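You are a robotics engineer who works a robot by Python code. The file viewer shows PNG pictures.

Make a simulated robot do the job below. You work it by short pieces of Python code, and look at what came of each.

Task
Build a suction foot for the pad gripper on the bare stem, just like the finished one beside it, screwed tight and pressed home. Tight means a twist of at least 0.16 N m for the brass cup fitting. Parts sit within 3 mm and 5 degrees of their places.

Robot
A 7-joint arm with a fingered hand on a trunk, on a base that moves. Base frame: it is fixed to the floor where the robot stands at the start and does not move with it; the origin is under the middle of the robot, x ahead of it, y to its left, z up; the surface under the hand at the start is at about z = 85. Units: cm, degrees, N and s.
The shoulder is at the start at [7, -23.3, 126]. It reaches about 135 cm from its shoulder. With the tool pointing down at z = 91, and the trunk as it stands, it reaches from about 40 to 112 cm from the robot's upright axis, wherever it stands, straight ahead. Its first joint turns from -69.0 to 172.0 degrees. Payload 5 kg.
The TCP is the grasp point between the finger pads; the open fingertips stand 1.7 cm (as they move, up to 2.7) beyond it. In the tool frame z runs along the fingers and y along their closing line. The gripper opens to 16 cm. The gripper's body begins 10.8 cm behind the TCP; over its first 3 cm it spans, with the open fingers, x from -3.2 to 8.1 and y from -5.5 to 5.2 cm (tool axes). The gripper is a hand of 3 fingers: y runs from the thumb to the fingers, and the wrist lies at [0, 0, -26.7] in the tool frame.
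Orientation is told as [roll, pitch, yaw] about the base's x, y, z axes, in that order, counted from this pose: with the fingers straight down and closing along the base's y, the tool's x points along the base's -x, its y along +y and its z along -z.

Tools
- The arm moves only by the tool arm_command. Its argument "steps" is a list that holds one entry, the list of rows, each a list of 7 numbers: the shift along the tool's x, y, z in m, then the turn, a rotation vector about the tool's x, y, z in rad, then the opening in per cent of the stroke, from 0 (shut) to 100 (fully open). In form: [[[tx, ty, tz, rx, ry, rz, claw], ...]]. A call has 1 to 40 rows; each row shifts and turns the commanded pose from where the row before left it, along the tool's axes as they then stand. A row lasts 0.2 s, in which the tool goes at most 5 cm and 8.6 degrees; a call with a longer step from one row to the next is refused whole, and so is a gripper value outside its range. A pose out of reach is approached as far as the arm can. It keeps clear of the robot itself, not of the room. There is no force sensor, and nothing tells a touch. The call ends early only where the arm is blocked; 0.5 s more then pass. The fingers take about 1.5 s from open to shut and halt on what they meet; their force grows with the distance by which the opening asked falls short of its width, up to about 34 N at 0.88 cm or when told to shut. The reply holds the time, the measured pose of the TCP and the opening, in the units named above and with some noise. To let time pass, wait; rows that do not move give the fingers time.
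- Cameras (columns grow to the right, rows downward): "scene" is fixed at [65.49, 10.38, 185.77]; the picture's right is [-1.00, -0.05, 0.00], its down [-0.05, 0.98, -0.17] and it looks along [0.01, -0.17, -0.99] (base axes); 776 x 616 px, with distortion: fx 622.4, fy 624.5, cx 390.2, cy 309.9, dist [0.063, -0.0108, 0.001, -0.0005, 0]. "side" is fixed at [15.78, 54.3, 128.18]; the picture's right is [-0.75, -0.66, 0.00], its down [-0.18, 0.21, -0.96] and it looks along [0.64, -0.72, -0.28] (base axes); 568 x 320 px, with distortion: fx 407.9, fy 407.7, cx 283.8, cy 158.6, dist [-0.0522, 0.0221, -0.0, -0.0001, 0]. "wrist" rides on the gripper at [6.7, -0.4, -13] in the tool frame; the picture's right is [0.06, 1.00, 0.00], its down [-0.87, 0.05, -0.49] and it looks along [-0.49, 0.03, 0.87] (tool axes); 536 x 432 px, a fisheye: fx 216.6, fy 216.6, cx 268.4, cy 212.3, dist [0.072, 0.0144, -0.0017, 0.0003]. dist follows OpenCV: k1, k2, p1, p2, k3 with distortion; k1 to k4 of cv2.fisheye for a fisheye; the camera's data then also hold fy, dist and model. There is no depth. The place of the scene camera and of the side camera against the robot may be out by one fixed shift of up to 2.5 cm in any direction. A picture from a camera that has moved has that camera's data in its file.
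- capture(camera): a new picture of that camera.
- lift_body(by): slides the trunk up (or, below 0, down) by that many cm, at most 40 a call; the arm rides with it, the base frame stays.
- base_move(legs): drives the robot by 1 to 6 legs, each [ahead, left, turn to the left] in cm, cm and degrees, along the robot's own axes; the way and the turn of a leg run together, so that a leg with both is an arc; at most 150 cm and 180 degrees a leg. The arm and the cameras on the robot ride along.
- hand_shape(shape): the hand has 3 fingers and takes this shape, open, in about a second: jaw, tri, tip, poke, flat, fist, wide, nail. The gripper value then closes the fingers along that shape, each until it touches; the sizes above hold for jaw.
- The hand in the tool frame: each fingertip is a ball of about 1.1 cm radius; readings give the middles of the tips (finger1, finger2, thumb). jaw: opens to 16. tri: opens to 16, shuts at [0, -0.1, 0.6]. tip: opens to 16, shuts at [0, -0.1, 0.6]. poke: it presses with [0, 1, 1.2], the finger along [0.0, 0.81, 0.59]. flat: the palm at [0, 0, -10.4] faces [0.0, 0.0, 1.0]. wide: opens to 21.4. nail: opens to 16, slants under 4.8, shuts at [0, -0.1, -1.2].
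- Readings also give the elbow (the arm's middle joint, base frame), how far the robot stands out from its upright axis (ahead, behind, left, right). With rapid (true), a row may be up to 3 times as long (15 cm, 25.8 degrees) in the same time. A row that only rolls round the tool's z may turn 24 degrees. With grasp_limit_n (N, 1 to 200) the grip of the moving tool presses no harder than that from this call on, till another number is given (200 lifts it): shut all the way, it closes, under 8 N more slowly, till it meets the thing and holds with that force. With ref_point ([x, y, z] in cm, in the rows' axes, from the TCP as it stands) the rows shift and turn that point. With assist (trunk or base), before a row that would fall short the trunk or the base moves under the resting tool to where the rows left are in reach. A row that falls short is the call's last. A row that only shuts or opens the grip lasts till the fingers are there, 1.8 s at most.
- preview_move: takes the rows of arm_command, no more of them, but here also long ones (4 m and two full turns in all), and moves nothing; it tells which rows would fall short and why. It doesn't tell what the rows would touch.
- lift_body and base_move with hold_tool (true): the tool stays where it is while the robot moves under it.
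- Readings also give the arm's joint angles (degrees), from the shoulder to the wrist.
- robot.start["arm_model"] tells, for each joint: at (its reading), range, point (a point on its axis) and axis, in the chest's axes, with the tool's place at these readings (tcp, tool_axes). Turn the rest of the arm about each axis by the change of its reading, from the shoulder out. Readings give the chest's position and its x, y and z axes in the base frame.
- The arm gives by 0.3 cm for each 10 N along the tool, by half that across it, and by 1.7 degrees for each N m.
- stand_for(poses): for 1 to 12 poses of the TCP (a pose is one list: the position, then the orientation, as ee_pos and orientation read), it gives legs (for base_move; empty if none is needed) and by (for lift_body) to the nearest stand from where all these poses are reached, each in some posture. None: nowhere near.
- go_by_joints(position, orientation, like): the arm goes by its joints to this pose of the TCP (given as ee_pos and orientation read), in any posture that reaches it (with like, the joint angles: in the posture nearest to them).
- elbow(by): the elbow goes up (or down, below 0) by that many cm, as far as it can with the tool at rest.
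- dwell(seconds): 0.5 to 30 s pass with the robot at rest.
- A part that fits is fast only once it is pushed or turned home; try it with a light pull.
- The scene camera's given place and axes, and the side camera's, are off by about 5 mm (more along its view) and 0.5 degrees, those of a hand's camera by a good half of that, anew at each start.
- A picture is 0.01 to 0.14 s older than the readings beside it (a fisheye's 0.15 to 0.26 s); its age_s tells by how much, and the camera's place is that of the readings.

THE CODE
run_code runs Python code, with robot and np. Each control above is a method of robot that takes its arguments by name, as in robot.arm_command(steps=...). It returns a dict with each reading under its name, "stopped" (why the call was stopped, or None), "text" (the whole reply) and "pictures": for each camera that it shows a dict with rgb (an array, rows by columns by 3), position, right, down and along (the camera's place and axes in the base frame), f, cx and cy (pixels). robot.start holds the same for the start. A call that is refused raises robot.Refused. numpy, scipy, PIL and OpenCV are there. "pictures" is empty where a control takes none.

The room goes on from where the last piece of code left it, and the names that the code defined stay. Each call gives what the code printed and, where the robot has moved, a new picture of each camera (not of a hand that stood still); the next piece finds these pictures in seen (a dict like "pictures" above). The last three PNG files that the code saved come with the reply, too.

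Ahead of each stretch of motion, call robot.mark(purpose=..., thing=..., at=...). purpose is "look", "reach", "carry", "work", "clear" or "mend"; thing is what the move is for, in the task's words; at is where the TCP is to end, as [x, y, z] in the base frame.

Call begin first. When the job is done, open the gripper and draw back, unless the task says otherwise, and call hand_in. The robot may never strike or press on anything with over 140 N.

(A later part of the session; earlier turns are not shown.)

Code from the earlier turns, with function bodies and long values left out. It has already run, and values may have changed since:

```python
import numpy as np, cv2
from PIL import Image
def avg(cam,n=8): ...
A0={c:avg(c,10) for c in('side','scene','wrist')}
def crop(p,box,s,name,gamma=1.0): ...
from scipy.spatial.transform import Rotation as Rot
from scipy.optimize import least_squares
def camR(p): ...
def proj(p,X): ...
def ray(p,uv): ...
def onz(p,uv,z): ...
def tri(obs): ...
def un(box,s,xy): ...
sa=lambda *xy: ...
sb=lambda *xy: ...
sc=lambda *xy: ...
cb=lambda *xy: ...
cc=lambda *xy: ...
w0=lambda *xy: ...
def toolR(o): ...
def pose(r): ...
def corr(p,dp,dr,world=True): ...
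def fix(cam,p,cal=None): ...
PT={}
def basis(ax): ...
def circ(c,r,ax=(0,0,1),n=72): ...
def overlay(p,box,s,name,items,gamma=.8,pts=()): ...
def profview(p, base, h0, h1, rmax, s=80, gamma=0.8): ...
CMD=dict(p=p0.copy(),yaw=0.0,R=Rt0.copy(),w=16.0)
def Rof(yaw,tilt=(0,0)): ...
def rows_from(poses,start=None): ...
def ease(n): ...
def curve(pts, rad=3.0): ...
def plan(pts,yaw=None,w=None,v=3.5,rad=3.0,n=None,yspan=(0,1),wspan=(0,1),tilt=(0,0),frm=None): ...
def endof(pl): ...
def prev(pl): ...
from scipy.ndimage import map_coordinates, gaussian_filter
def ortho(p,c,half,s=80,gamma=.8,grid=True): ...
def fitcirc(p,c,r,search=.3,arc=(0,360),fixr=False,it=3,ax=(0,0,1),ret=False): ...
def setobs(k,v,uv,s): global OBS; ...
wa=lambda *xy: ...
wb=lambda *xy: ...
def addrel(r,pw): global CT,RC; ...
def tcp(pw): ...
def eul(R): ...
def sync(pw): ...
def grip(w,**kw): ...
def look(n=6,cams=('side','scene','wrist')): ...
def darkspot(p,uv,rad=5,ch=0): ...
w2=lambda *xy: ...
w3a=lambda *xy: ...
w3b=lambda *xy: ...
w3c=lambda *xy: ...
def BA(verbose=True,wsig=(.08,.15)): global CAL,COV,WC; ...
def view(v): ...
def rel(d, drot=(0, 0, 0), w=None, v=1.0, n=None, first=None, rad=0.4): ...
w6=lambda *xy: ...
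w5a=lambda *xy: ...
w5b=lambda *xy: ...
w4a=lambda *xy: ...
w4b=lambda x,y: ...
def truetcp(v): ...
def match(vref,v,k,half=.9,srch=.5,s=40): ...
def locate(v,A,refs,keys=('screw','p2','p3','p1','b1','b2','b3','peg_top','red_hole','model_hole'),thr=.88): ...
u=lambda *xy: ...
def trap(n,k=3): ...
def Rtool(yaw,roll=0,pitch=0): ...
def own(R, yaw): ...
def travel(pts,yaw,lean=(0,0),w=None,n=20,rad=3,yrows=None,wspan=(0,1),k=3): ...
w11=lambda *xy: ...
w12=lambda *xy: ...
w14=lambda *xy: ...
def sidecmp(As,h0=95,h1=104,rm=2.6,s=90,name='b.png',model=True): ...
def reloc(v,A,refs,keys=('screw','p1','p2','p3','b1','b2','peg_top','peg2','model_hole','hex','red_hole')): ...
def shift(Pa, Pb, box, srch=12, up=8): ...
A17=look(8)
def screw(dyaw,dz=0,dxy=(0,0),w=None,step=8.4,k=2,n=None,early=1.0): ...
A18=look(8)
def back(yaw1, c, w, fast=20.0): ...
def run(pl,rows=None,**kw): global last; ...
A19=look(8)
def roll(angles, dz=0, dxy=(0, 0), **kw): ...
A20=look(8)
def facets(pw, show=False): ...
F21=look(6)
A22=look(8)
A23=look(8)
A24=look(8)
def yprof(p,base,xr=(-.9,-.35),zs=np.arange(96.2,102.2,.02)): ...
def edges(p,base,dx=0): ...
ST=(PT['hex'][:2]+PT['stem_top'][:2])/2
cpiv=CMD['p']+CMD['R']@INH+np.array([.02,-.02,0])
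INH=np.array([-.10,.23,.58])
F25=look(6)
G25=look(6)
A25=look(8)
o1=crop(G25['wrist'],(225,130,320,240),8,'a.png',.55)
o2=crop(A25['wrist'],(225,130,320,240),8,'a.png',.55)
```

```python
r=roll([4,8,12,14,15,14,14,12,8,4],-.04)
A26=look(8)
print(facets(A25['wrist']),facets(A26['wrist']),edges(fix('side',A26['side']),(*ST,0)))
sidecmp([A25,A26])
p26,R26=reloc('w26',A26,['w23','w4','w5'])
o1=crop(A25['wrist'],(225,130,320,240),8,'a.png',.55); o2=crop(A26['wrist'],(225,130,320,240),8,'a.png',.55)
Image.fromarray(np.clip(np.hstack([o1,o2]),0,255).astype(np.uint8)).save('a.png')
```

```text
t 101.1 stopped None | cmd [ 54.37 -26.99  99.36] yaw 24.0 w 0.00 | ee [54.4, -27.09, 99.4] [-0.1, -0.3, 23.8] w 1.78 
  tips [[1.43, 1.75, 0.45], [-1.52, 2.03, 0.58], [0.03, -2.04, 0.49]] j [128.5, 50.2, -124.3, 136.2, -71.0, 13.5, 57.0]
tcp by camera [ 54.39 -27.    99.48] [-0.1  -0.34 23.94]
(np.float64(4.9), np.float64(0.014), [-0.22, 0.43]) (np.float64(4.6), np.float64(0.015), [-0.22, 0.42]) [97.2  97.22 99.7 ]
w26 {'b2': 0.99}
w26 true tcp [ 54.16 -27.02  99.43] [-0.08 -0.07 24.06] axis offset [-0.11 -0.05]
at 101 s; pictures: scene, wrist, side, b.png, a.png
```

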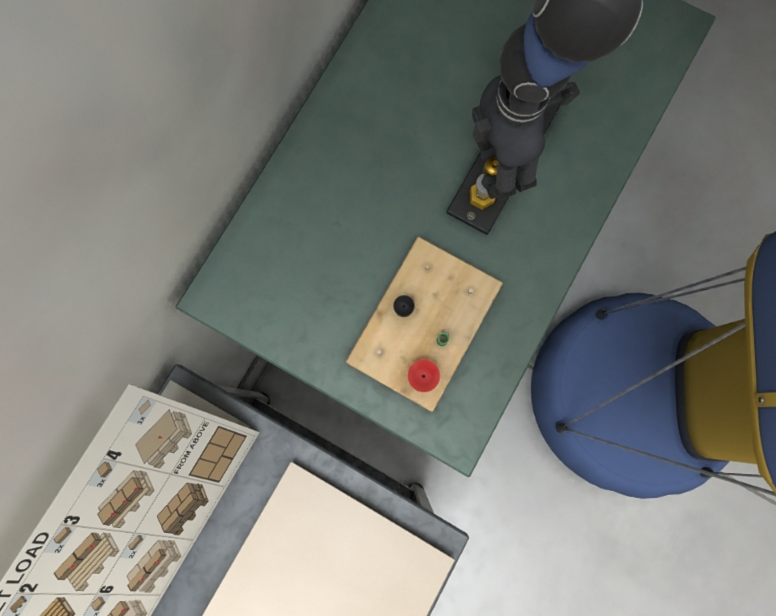

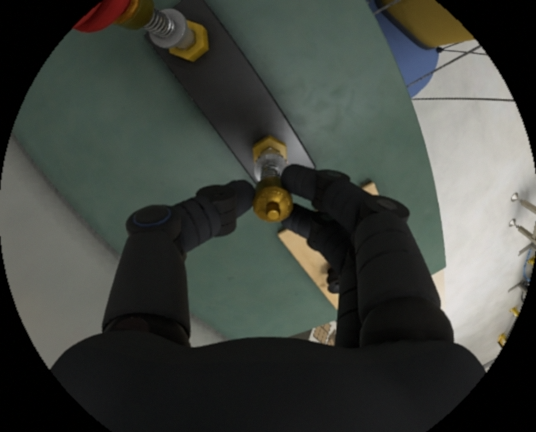

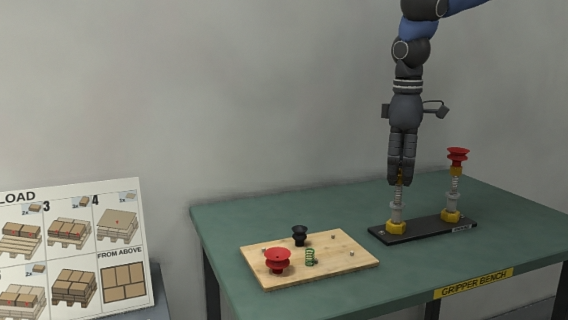

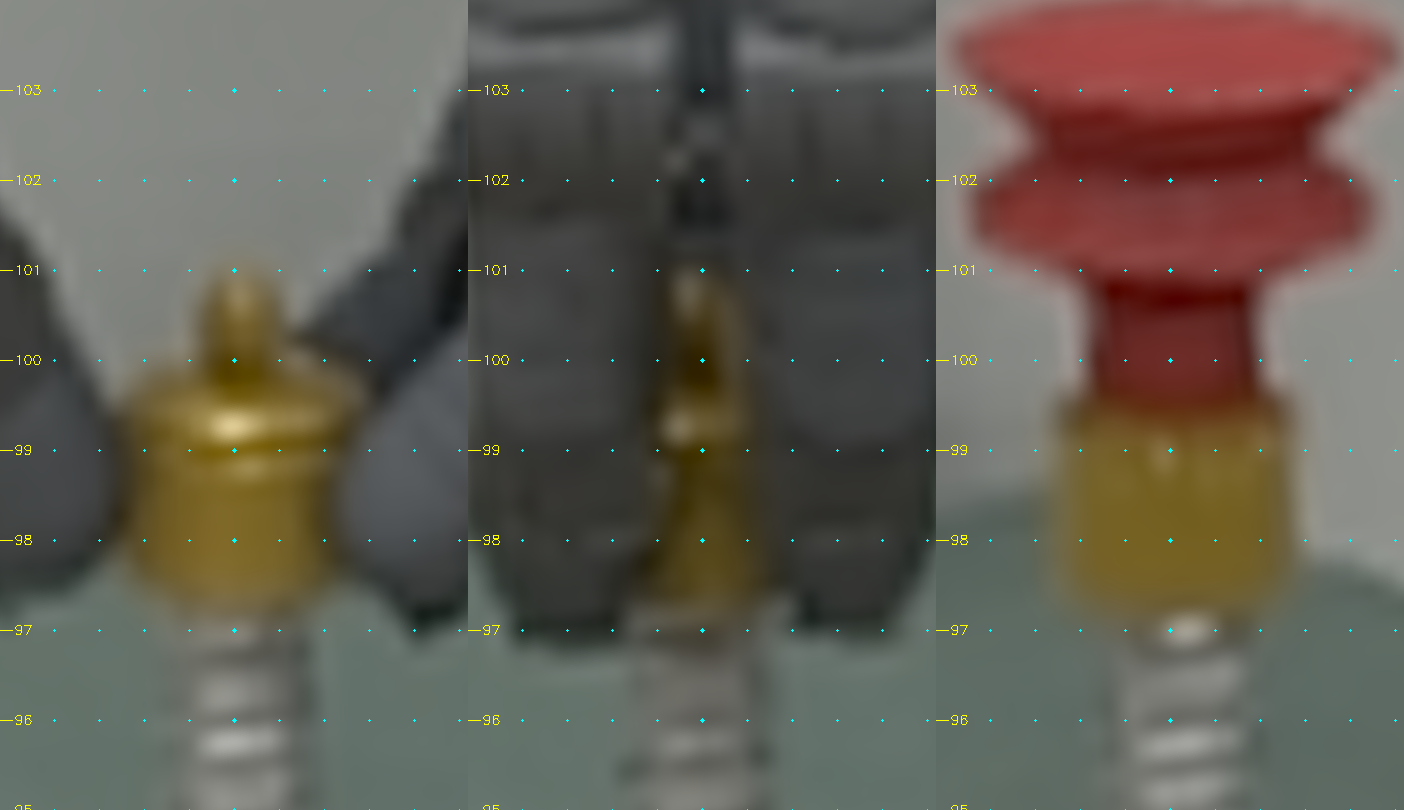

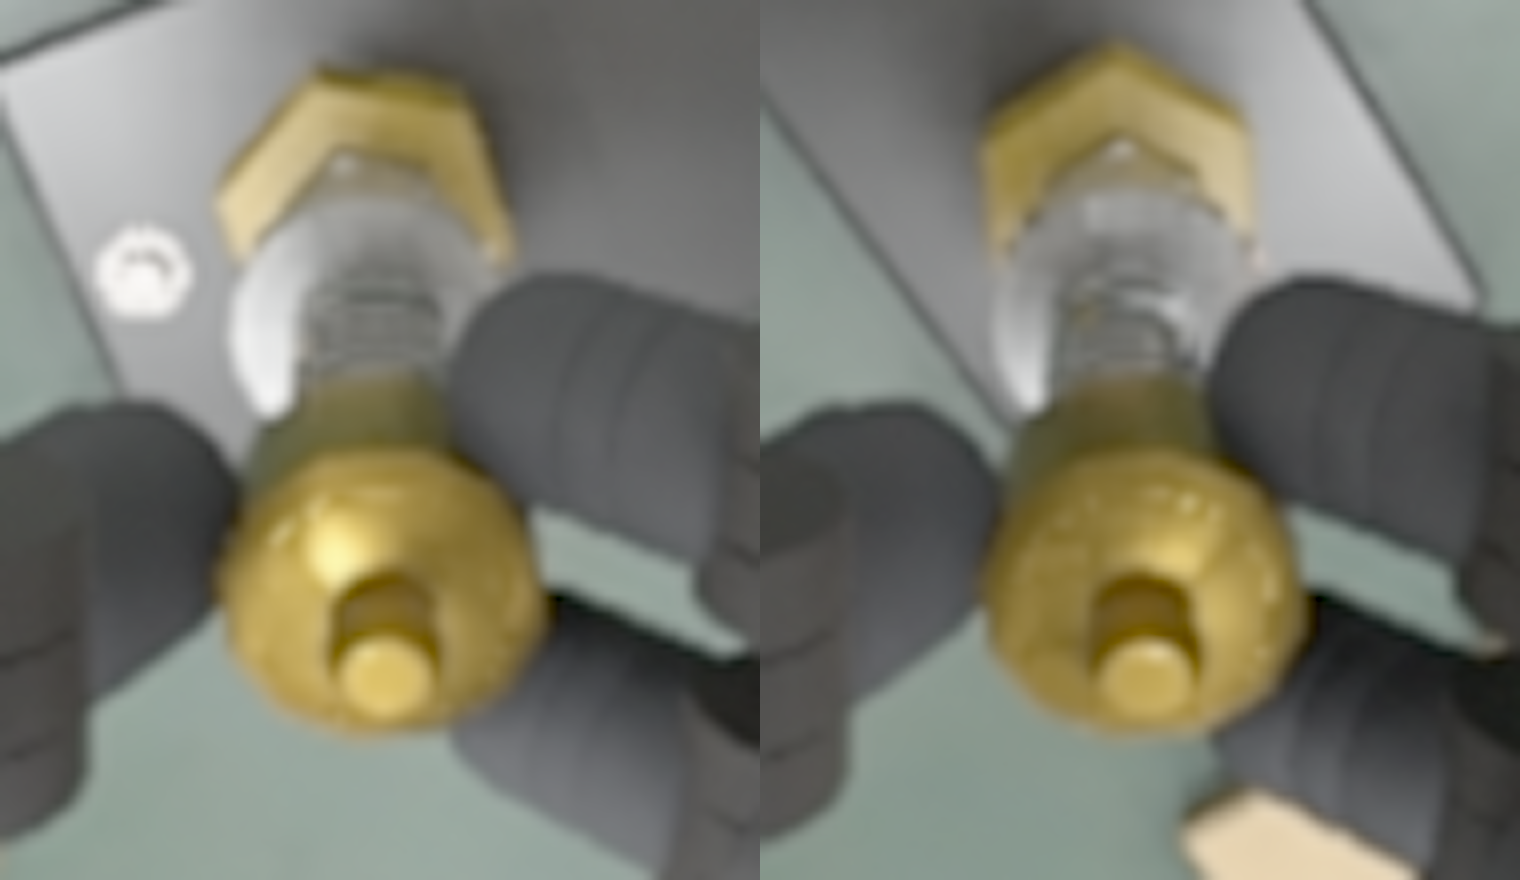

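```python
r=roll([4,8,12,14,15,14,14,12,8,4],-.04)
A27=look(8)
print(facets(A26['wrist']),facets(A27['wrist']),edges(fix('side',A27['side']),(*ST,0)))
sidecmp([A24,A27])
p27,R27=reloc('w27',A27,['w18','w20','w24'])
o1=crop(A24['wrist'],(225,130,320,240),8,'a.png',.55); o2=crop(A27['wrist'],(225,130,320,240),8,'a.png',.55)
Image.fromarray(np.clip(np.hstack([o1,o2]),0,255).astype(np.uint8)).save('a.png')
```

```text
t 103.7 stopped None | cmd [ 54.13 -26.67  99.32] yaw -81.0 w 0.00 | ee [54.09, -26.73, 99.43] [0.1, -0.2, -81.5] w 1.78 
  tips [[1.43, 1.75, 0.45], [-1.52, 2.03, 0.58], [0.03, -2.04, 0.49]] j [127.5, 50.3, -122.9, 136.4, -71.9, 13.5, 163.0]
tcp by camera [ 54.07 -26.7   99.38] [  0.17  -0.08 -81.48]
(np.float64(4.6), np.float64(0.015), [-0.21, 0.42]) (np.float64(5.1), np.float64(0.012), [-0.23, 0.43]) [ 97.28  97.28 100.9 ]
w27 {'screw': 0.98, 'p2': 0.99, 'b1': 1.0, 'b2': 1.0, 'peg_top': 0.99}
w27 true tcp [ 54.08 -26.69  99.35] [  0.17  -0.07 -81.46] axis offset [ 0.06 -0.02]
at 104 s; pictures: scene, wrist, side, b.png, a.png
```

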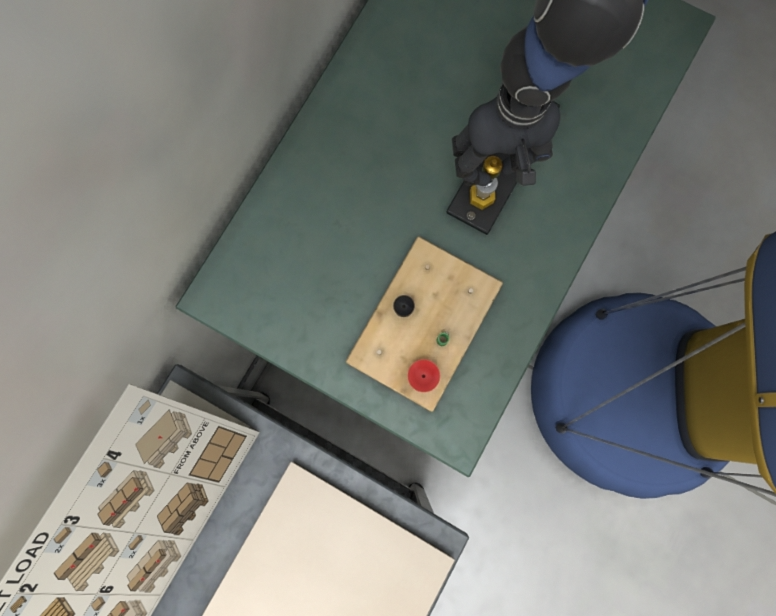

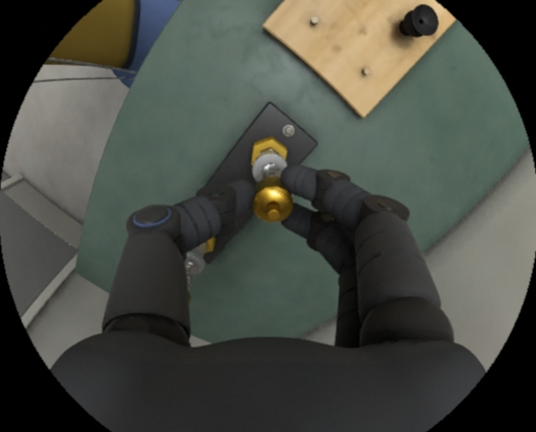

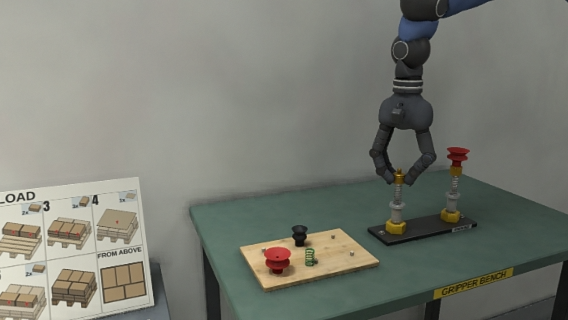

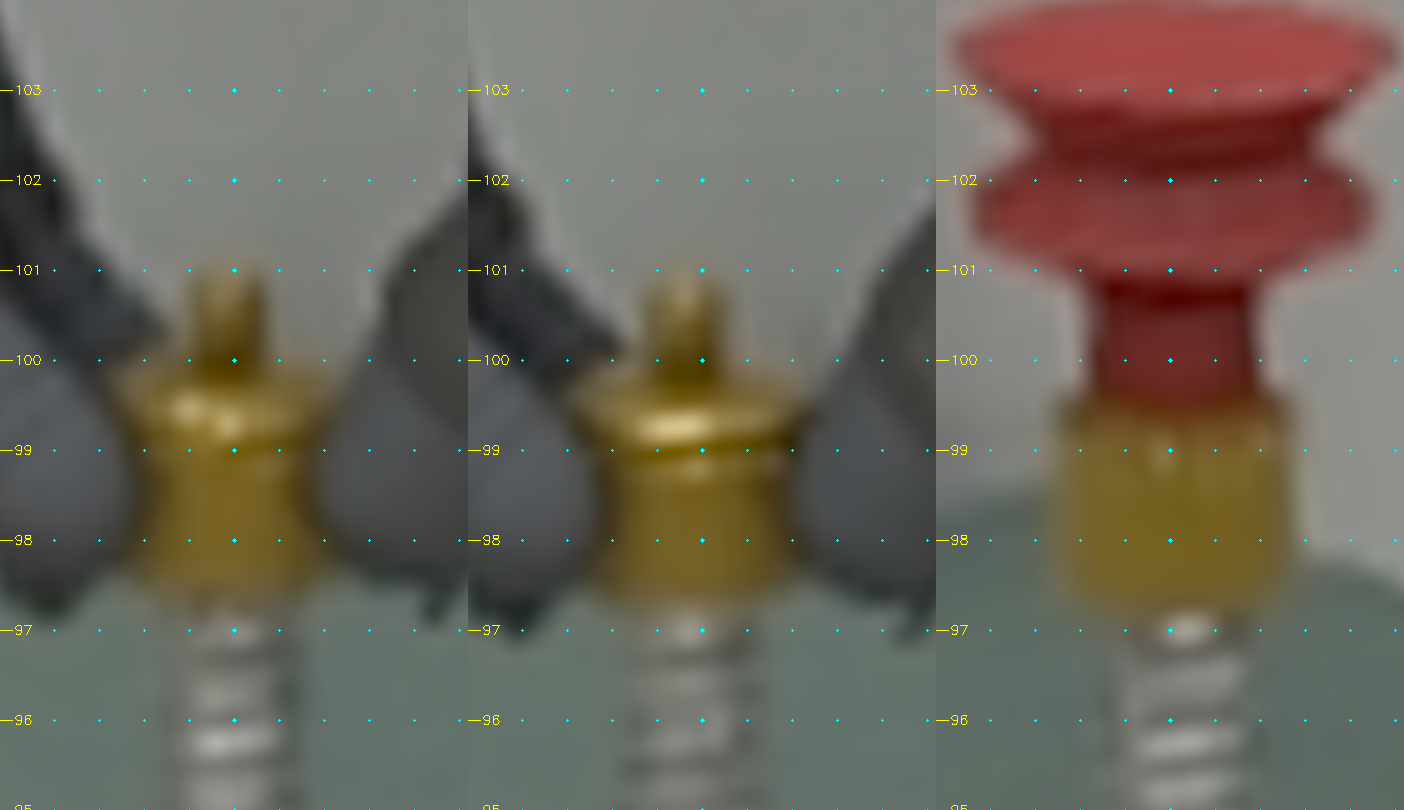

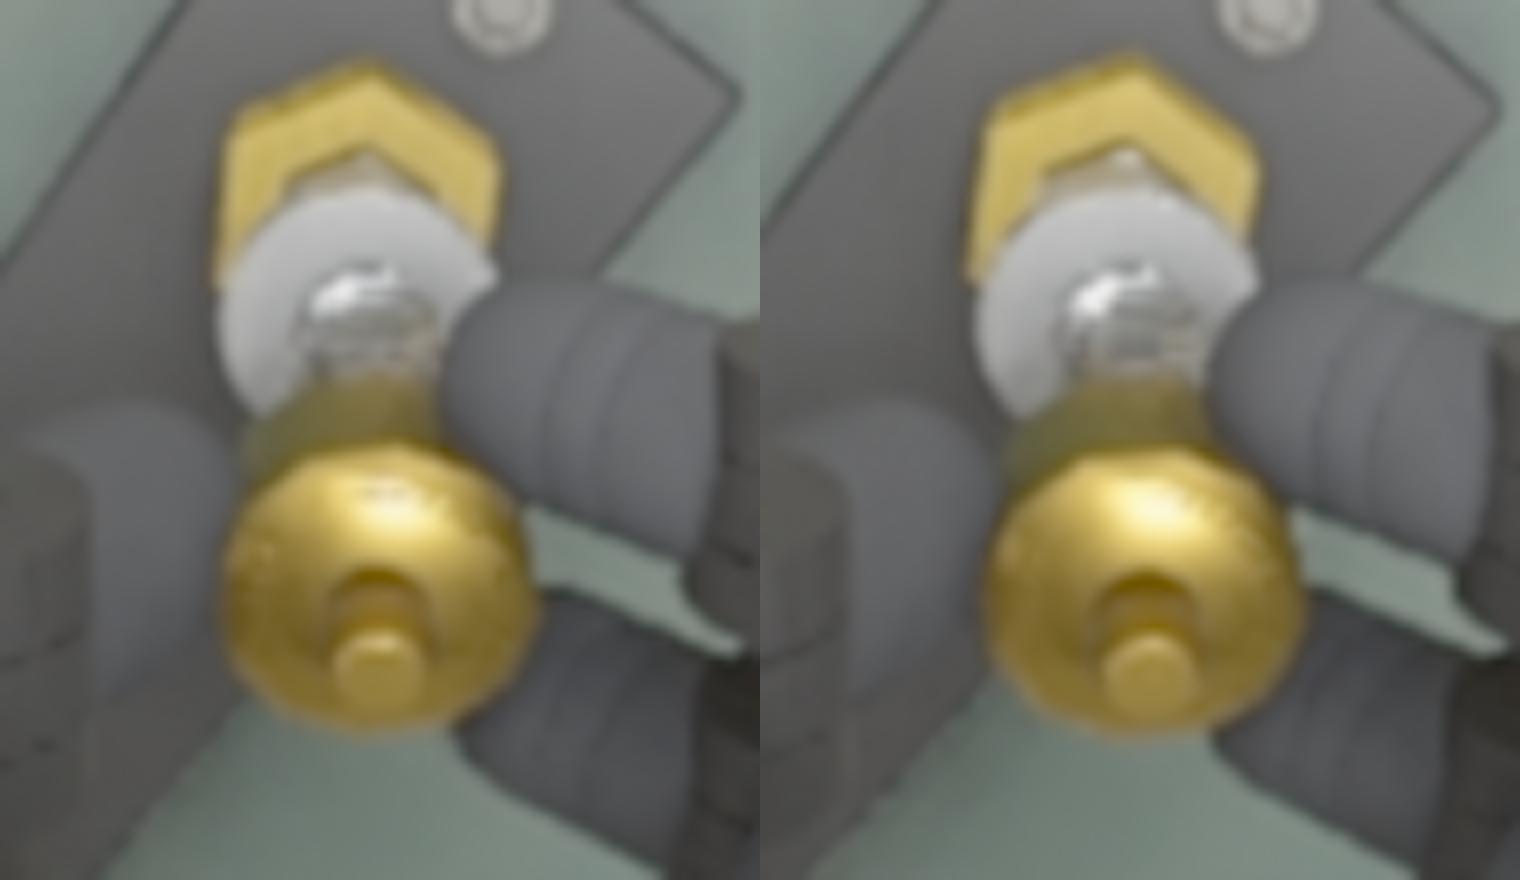

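```python
cpiv=CMD['p']+CMD['R']@INH+np.array([-.02,0,0]); print(cpiv)
r=grip(3.2)
r=run(back(247,cpiv,3.2))
F28=look(6)
r=grip(0,grasp_limit_n=10)
G28=look(6)
print(facets(F28['wrist']),facets(G28['wrist']),edges(fix('side',F28['side']),(*ST,0)))
r=roll([4,8,12,14,15,14,14,12,8,4],-.04)
A28=look(8)
print(facets(A28['wrist']),edges(fix('side',A28['side']),(*ST,0)))
sidecmp([F28,A28])
o1=crop(G28['wrist'],(225,130,320,240),8,'a.png',.55); o2=crop(A28['wrist'],(225,130,320,240),8,'a.png',.55)
Image.fromarray(np.clip(np.hstack([o1,o2]),0,255).astype(np.uint8)).save('a.png')
```

```text
[ 54.35 -26.74  98.74]
t 104.9 stopped None | cmd [ 54.13 -26.67  99.32] yaw -81.0 w 3.20 | ee [54.1, -26.74, 99.47] [0.2, -0.2, -81.5] w 3.11 
  tips [[1.48, 2.65, 0.57], [-1.43, 2.57, 0.7], [0.05, -2.82, 0.44]] j [127.5, 50.3, -122.9, 136.4, -71.9, 13.5, 163.0]
t 109.3 stopped None | cmd [ 54.18 -26.55  99.32] yaw 247.0 w 3.20 | ee [54.21, -26.58, 99.34] [0.0, 0.0, -113.3] w 3.08 
  tips [[1.54, 2.71, 0.72], [-1.43, 2.61, 0.75], [0.05, -2.82, 0.44]] j [131.4, 48.3, -128.7, 136.4, -67.3, 13.9, -165.0]
tcp by camera [ 54.16 -26.44  99.31] [  -0.05    0.06 -113.28]
t 110.4 stopped None | cmd [ 54.18 -26.55  99.32] yaw 247.0 w 0.00 | ee [54.22, -26.62, 99.31] [0.1, 0.2, -113.5] w 1.58 
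  tips [[1.43, 1.73, 0.53], [-1.45, 1.86, 0.77], [-0.02, -2.06, 0.55]] j [131.4, 48.3, -128.7, 136.3, -67.4, 13.9, -164.8]
tcp by camera [ 54.17 -26.48  99.28] [  -0.07    0.09 -113.46]
(np.float64(3.3), np.float64(0.013), [-0.15, 0.19]) (np.float64(3.9), np.float64(0.014), [-0.19, 0.29]) [ 97.26  97.24 100.84]
t 112.9 stopped None | cmd [ 54.57 -26.62  99.28] yaw 142.0 w 0.00 | ee [54.5, -26.67, 99.31] [-0.2, 0.3, 141.6] w 1.44 
  tips [[1.43, 1.73, 0.53], [-1.45, 1.86, 0.77], [-0.02, -2.06, 0.55]] j [129.9, 49.0, -126.4, 136.0, -69.1, 13.6, -60.3]
tcp by camera [ 54.51 -26.6   99.37] [ -0.1    0.22 141.61]
(np.float64(2.9), np.float64(0.011), [-0.18, 0.36]) [ 97.22  97.22 100.84]
at 113 s; pictures: scene, wrist, side, b.png, a.png
```

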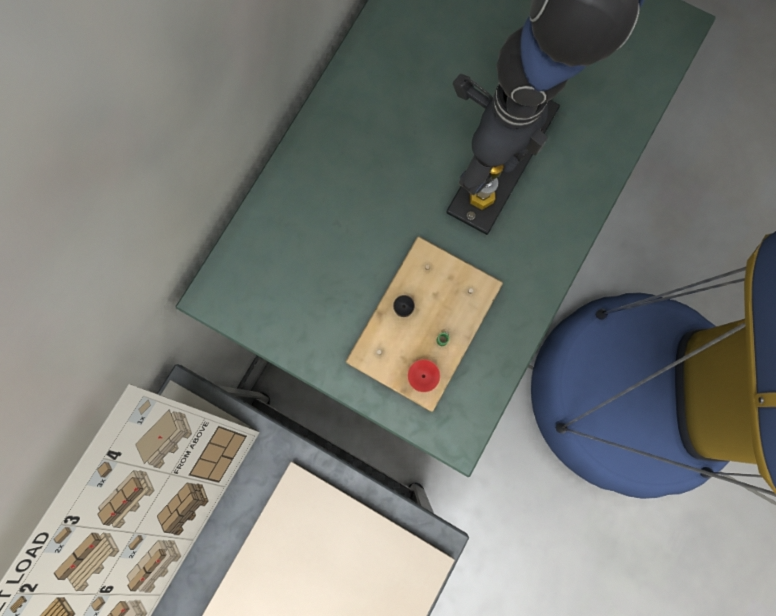

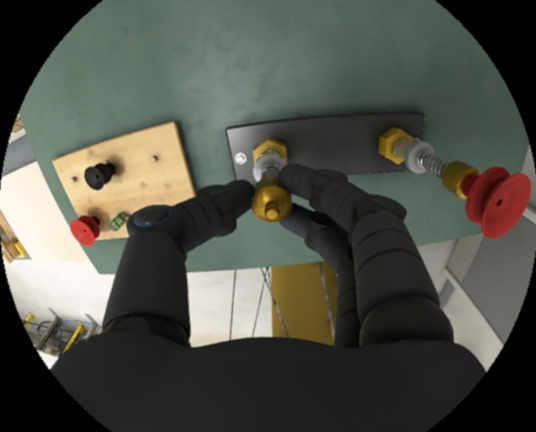

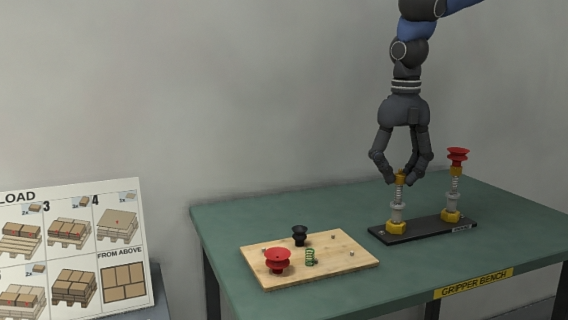

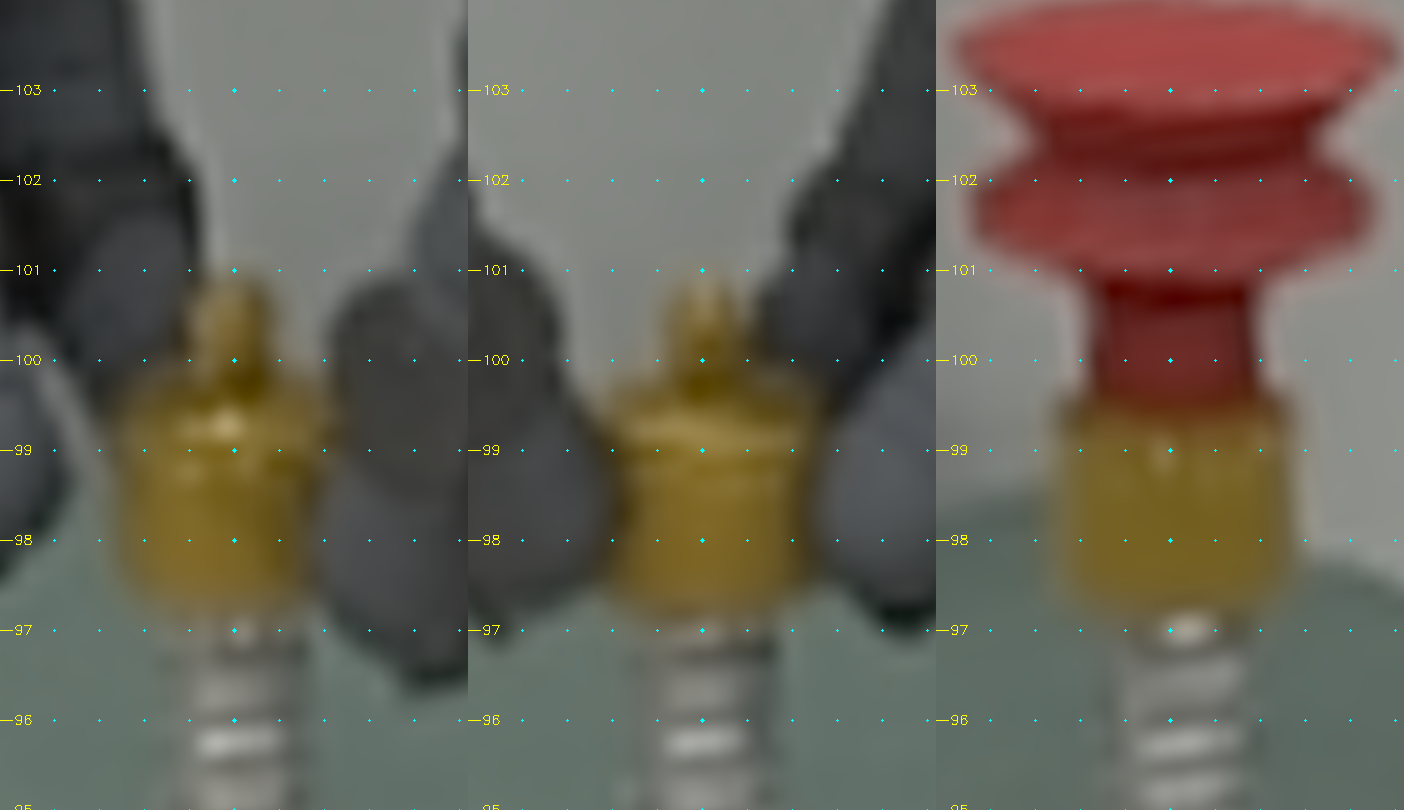

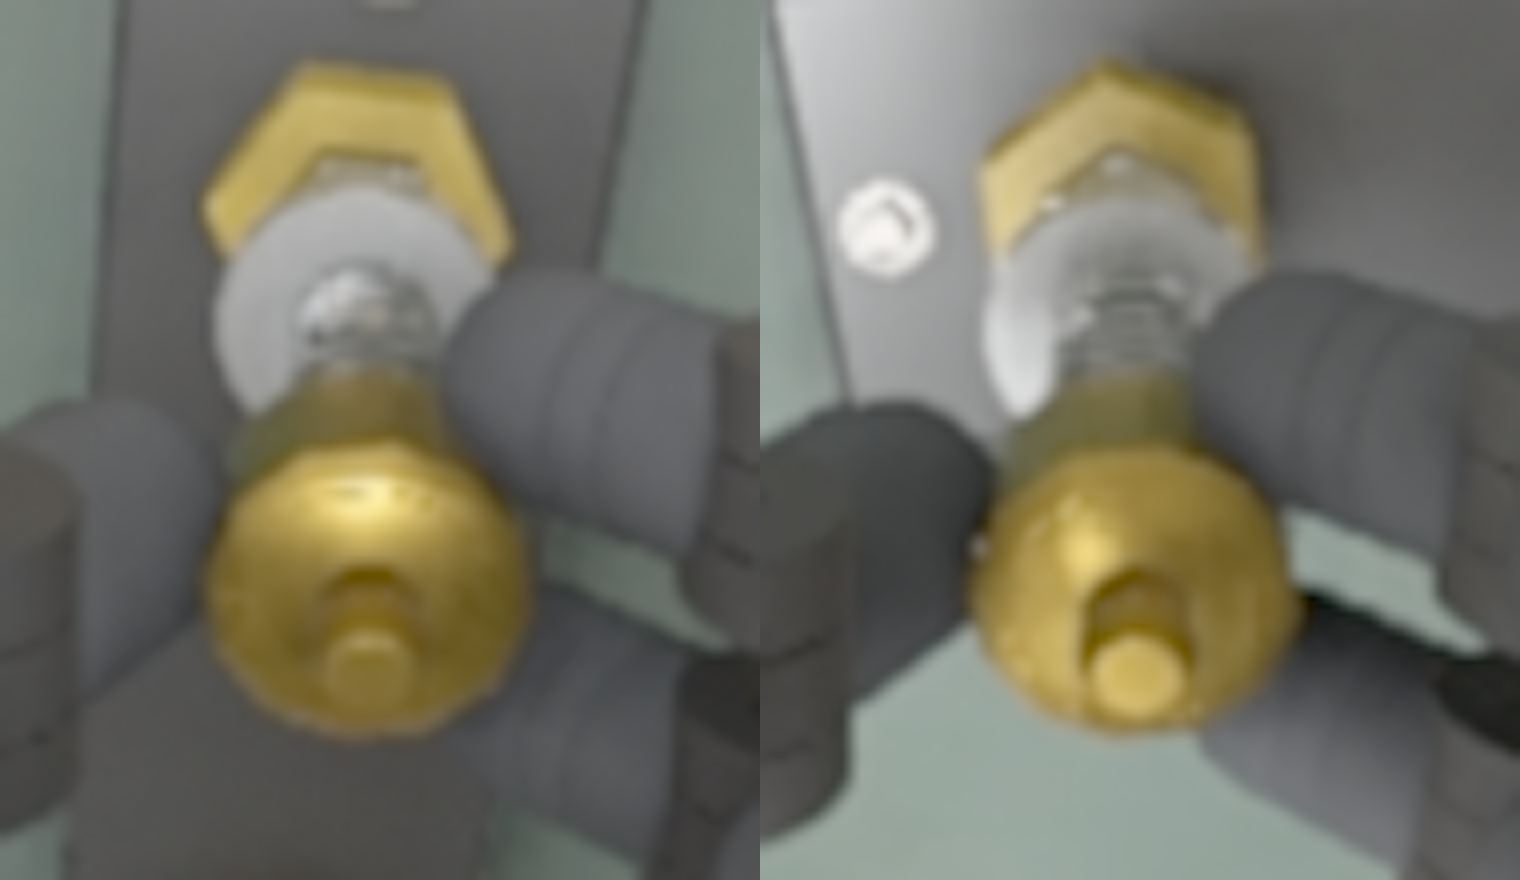

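```python
ph=facets(A28['wrist'])[0]; ST29=[]
for ang in([4,8,12,14,13,12,8,4],[4,8,12,14,13,12,8,4],[4,8,12,14,13,12,8,4]):
    r=roll(ang,-.025); A=look(6); ST29.append(A)
    f=facets(A['wrist']); d=(f[0]-ph+15)%30-15; lag=(r['orientation'][2]-CMD['yaw']+180)%360-180; ph=f[0]
    print('   flats',f,'slip %.1f lag %.2f'%(d,lag),edges(fix('side',A['side']),(*ST,0)))
    if abs(d)>3.5 or lag>-.05: break
A29=A
sidecmp([A28,A29])
o1=crop(A28['wrist'],(225,130,320,240),8,'a.png',.55); o2=crop(A29['wrist'],(225,130,320,240),8,'a.png',.55)
Image.fromarray(np.clip(np.hstack([o1,o2]),0,255).astype(np.uint8)).save('a.png')
```

```text
t 114.9 stopped None | cmd [ 54.52 -26.92  99.25] yaw 67.0 w 0.00 | ee [54.42, -27.14, 99.32] [-0.1, 0.1, 66.9] w 1.4 
  tips [[1.52, 1.1, 0.51], [-1.43, 2.22, 0.71], [0.04, -1.89, 0.46]] j [128.8, 49.9, -125.1, 135.9, -70.6, 13.6, 14.0]
tcp by camera [ 54.35 -27.1   99.17] [-0.08  0.05 66.88]
   flats (np.float64(24.2), np.float64(0.006), [-0.61, 0.38]) slip -8.7 lag -0.10 [ 98.58  98.72 100.74]
at 115 s; pictures: scene, wrist, side, b.png, a.png
```

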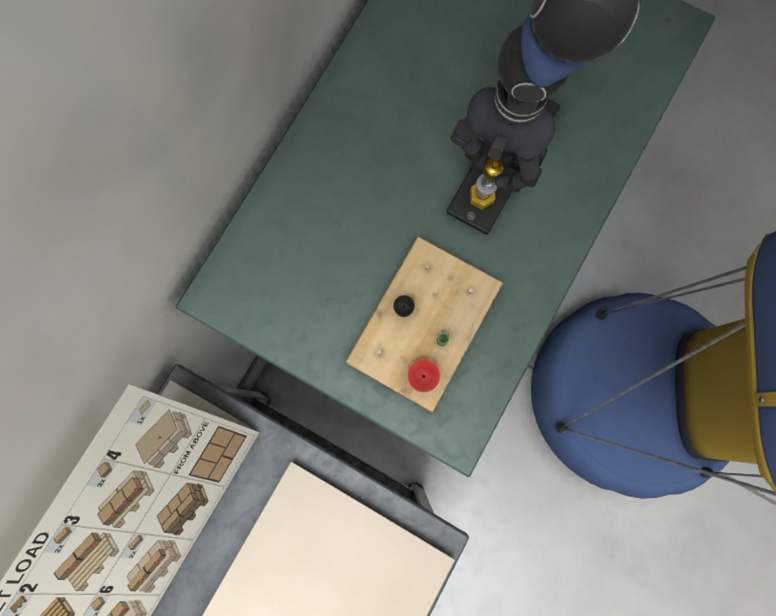

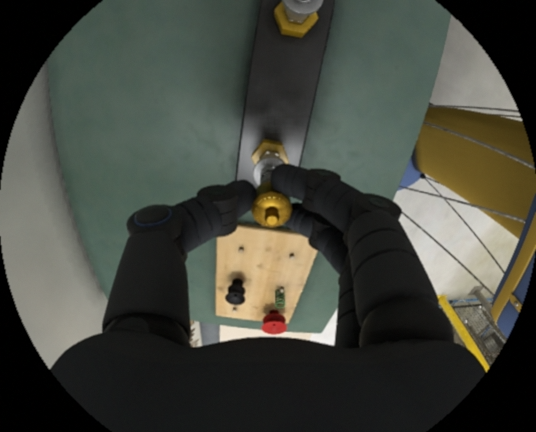

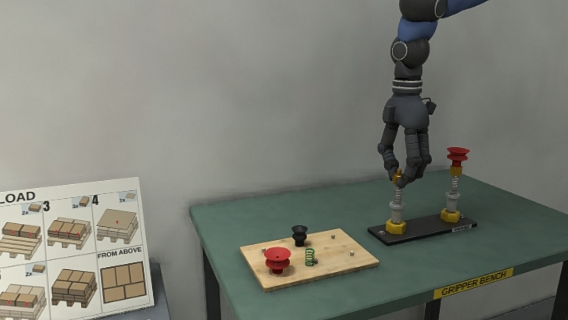

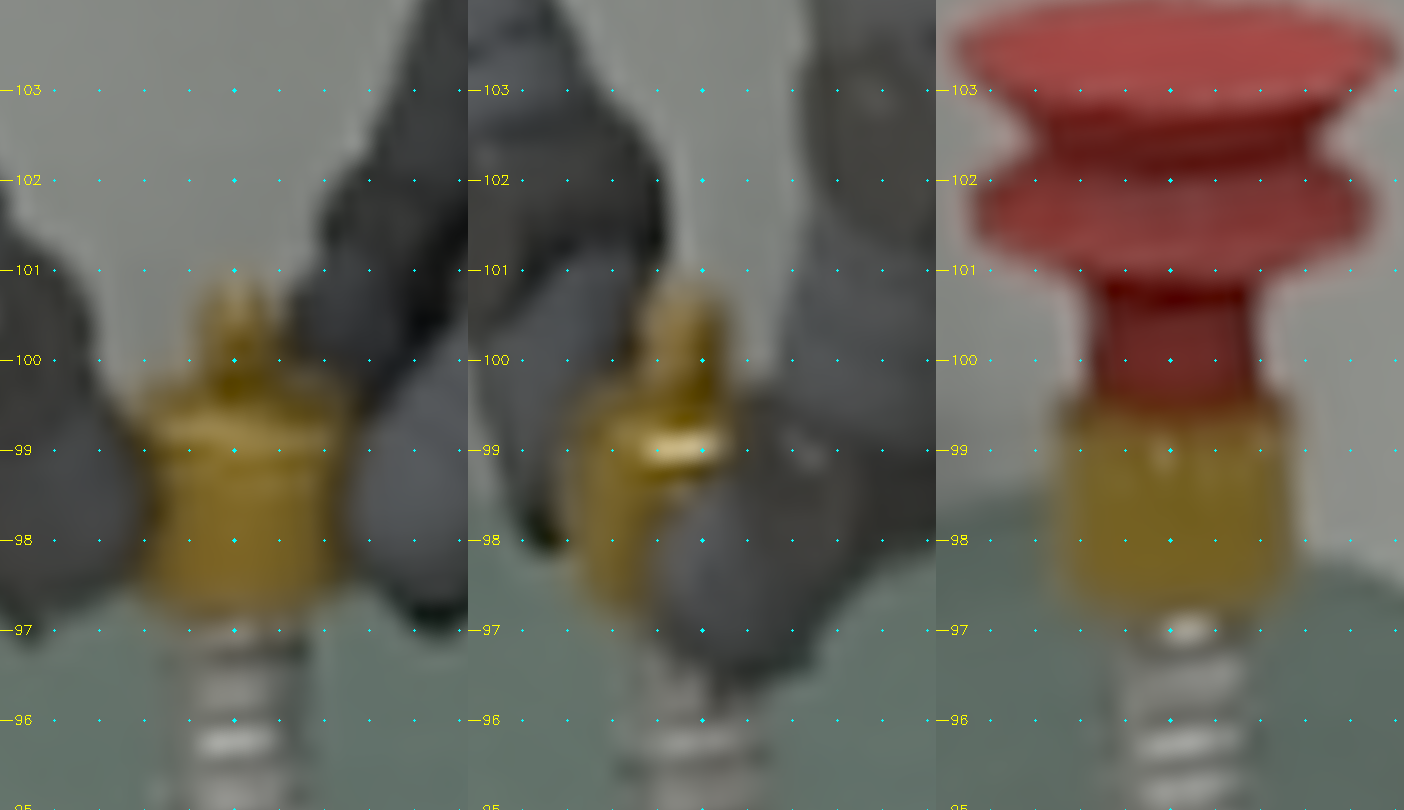

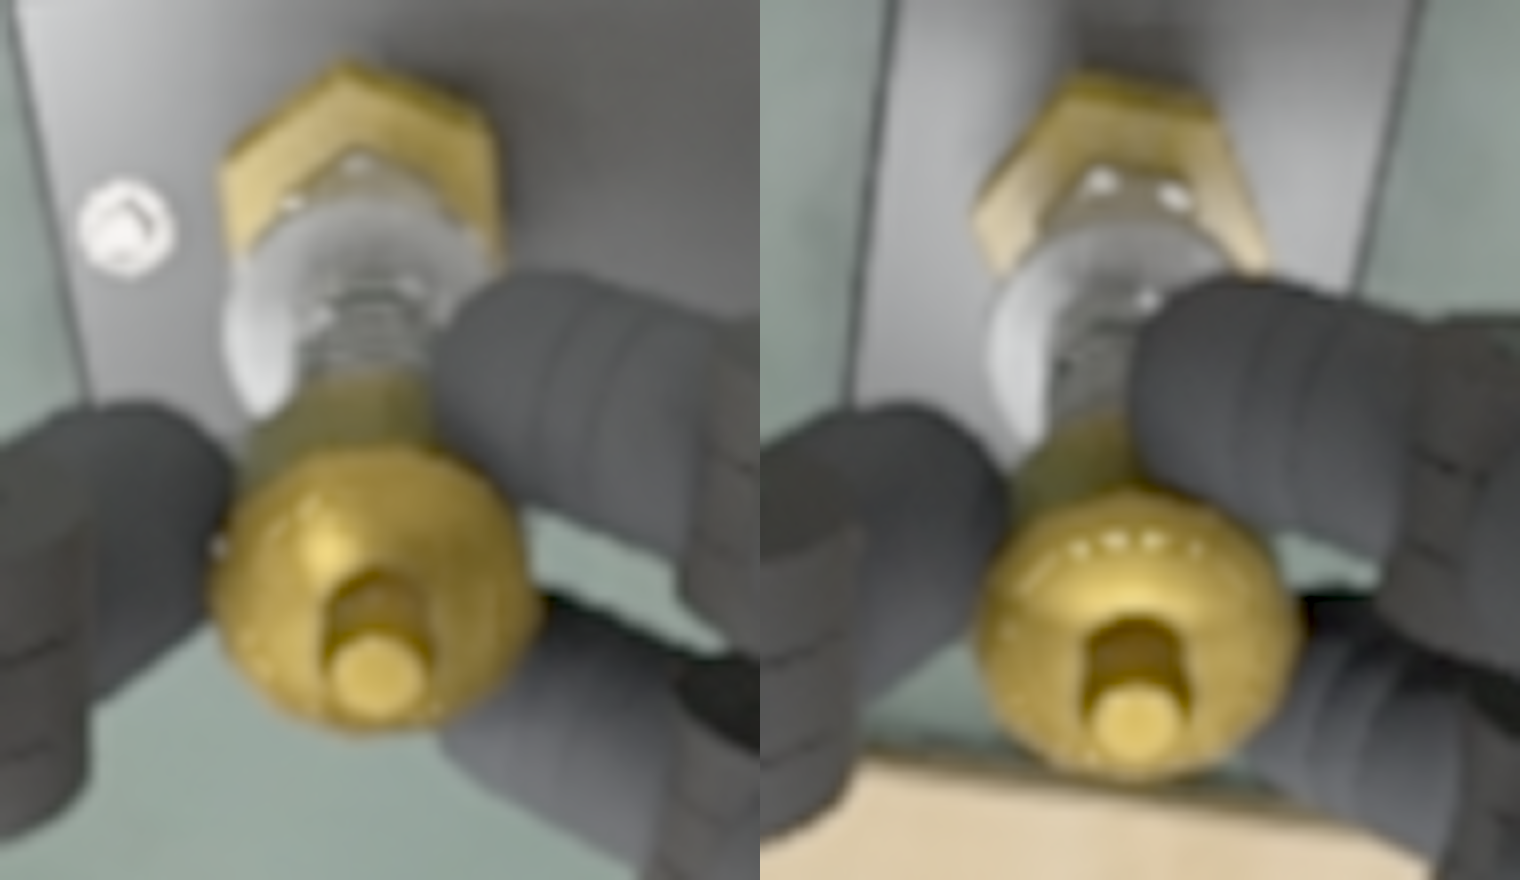

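```python
def handmove(Pa,Pb,name=None):
    # small motion of the hand between two hand-camera pictures, from the bench and floor around
    ga=cv2.cvtColor(Pa['f32'],cv2.COLOR_RGB2GRAY); gb=cv2.cvtColor(Pb['f32'],cv2.COLOR_RGB2GRAY)
    def nz(g):
        l=np.log(g+10); h=gaussian_filter(l,.7)-gaussian_filter(l,6); return np.clip(128+200*h,0,255).astype(np.uint8)
    a,b=nz(ga),nz(gb); yy,xx=np.mgrid[:432,:536]
    m=(np.hypot(xx-268,yy-212)<250)&(gaussian_filter(ga,1)>8)&(yy<325)
    hand=np.zeros((432,536),np.uint8); cv2.fillPoly(hand,[np.array([(90,340),(110,200),(200,170),(255,160),(290,150),(350,160),(425,200),(460,340),(325,340),(318,262),(285,238),(255,238),(200,262),(200,340)])],1)
    m&=hand==0
    q=cv2.goodFeaturesToTrack(a,400,.03,5,mask=m.astype(np.uint8),blockSize=5)
    q2,s,e=cv2.calcOpticalFlowPyrLK(a,b,q,None,winSize=(11,11),maxLevel=2,criteria=(3,50,.001)); q=q[s[:,0]==1,0]; q2=q2[s[:,0]==1,0]
    V=fix('wrist',Pa); X=onz(V,q,85.4); rel_=(X[:,:2]-ST); u_=np.array([.456,.890]); al=rel_@u_; ac=rel_@np.array([.890,-.456])
    onb=(al>-38)&(al<44)&(ac>-14)&(ac<28); X[~onb]=onz(V,q[~onb],0); ok=ray(V,q)[:,2]<-.25
    p,R=tcp(Pa)
    def f(x):
        Q=Rot.from_rotvec(np.radians(x[3:])).as_matrix(); W=dict(V); W['position']=p+x[:3]+Q@(V['position']-p); W['right'],W['down'],W['along']=camR(V)@Q.T
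        return (proj(W,X[ok])-q2[ok]).ravel()
    s=least_squares(f,np.zeros(6),loss='cauchy',f_scale=.1); sd=np.sqrt(np.diag(np.linalg.inv(s.jac.T@s.jac)))*1.5*np.median(np.abs(s.fun))
    print('hand moved',np.round(s.x[:3],3).tolist(),'turned',np.round(s.x[3:],3).tolist(),'+-',np.round(sd[[0,5]],3).tolist(),'n',ok.sum(),'res %.2f'%np.median(np.abs(s.fun))); return s.x
L29=look(10)
handmove(A29['wrist'],L29['wrist'])
print('no-load checks:'); handmove(F28['wrist'],G28['wrist']); handmove(F25['wrist'],G25['wrist'])
r=grip(3.0)
F30=look(10)
handmove(L29['wrist'],F30['wrist'])
print(facets(L29['wrist']),facets(F30['wrist']))
sidecmp([L29,F30],h0=86,h1=104,s=55,rm=3)
o1=crop(L29['wrist'],(225,130,320,240),8,'a.png',.55); o2=crop(F30['wrist'],(225,130,320,240),8,'a.png',.55)
Image.fromarray(np.clip(np.hstack([o1,o2]),0,255).astype(np.uint8)).save('a.png')
```

```text
tcp by camera [ 54.35 -27.1   99.18] [-0.08  0.05 66.88]
hand moved [-0.0, -0.0, 0.0] turned [-0.0, -0.0, 0.0] +- [0.0, 0.0] n 78 res 0.00
no-load checks:
hand moved [-0.036, 0.044, -0.019] turned [0.137, 0.139, 0.892] +- [0.025, 0.057] n 64 res 0.25
hand moved [0.005, 0.076, 0.036] turned [0.001, 0.056, 0.097] +- [0.007, 0.019] n 65 res 0.09
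t 116.1 stopped None | cmd [ 54.52 -26.92  99.25] yaw 67.0 w 3.00 | ee [54.53, -27.01, 99.32] [-0.2, 0.0, 66.7] w 2.98 
  tips [[1.53, 2.65, 0.52], [-1.56, 2.73, 0.72], [-0.02, -2.72, 0.46]] j [128.7, 49.9, -125.0, 136.0, -70.5, 13.5, 14.2]
tcp by camera [ 54.58 -26.92  99.19] [-0.17 -0.01 66.77]
hand moved [0.121, 0.233, 0.063] turned [-0.027, 0.154, -2.1] +- [0.017, 0.023] n 78 res 0.16
(np.float64(23.7), np.float64(0.007), [-0.61, 0.39]) (np.float64(19.3), np.float64(0.015), [-0.12, 0.28])
at 116 s; pictures: scene, wrist, side, b.png, a.png
```

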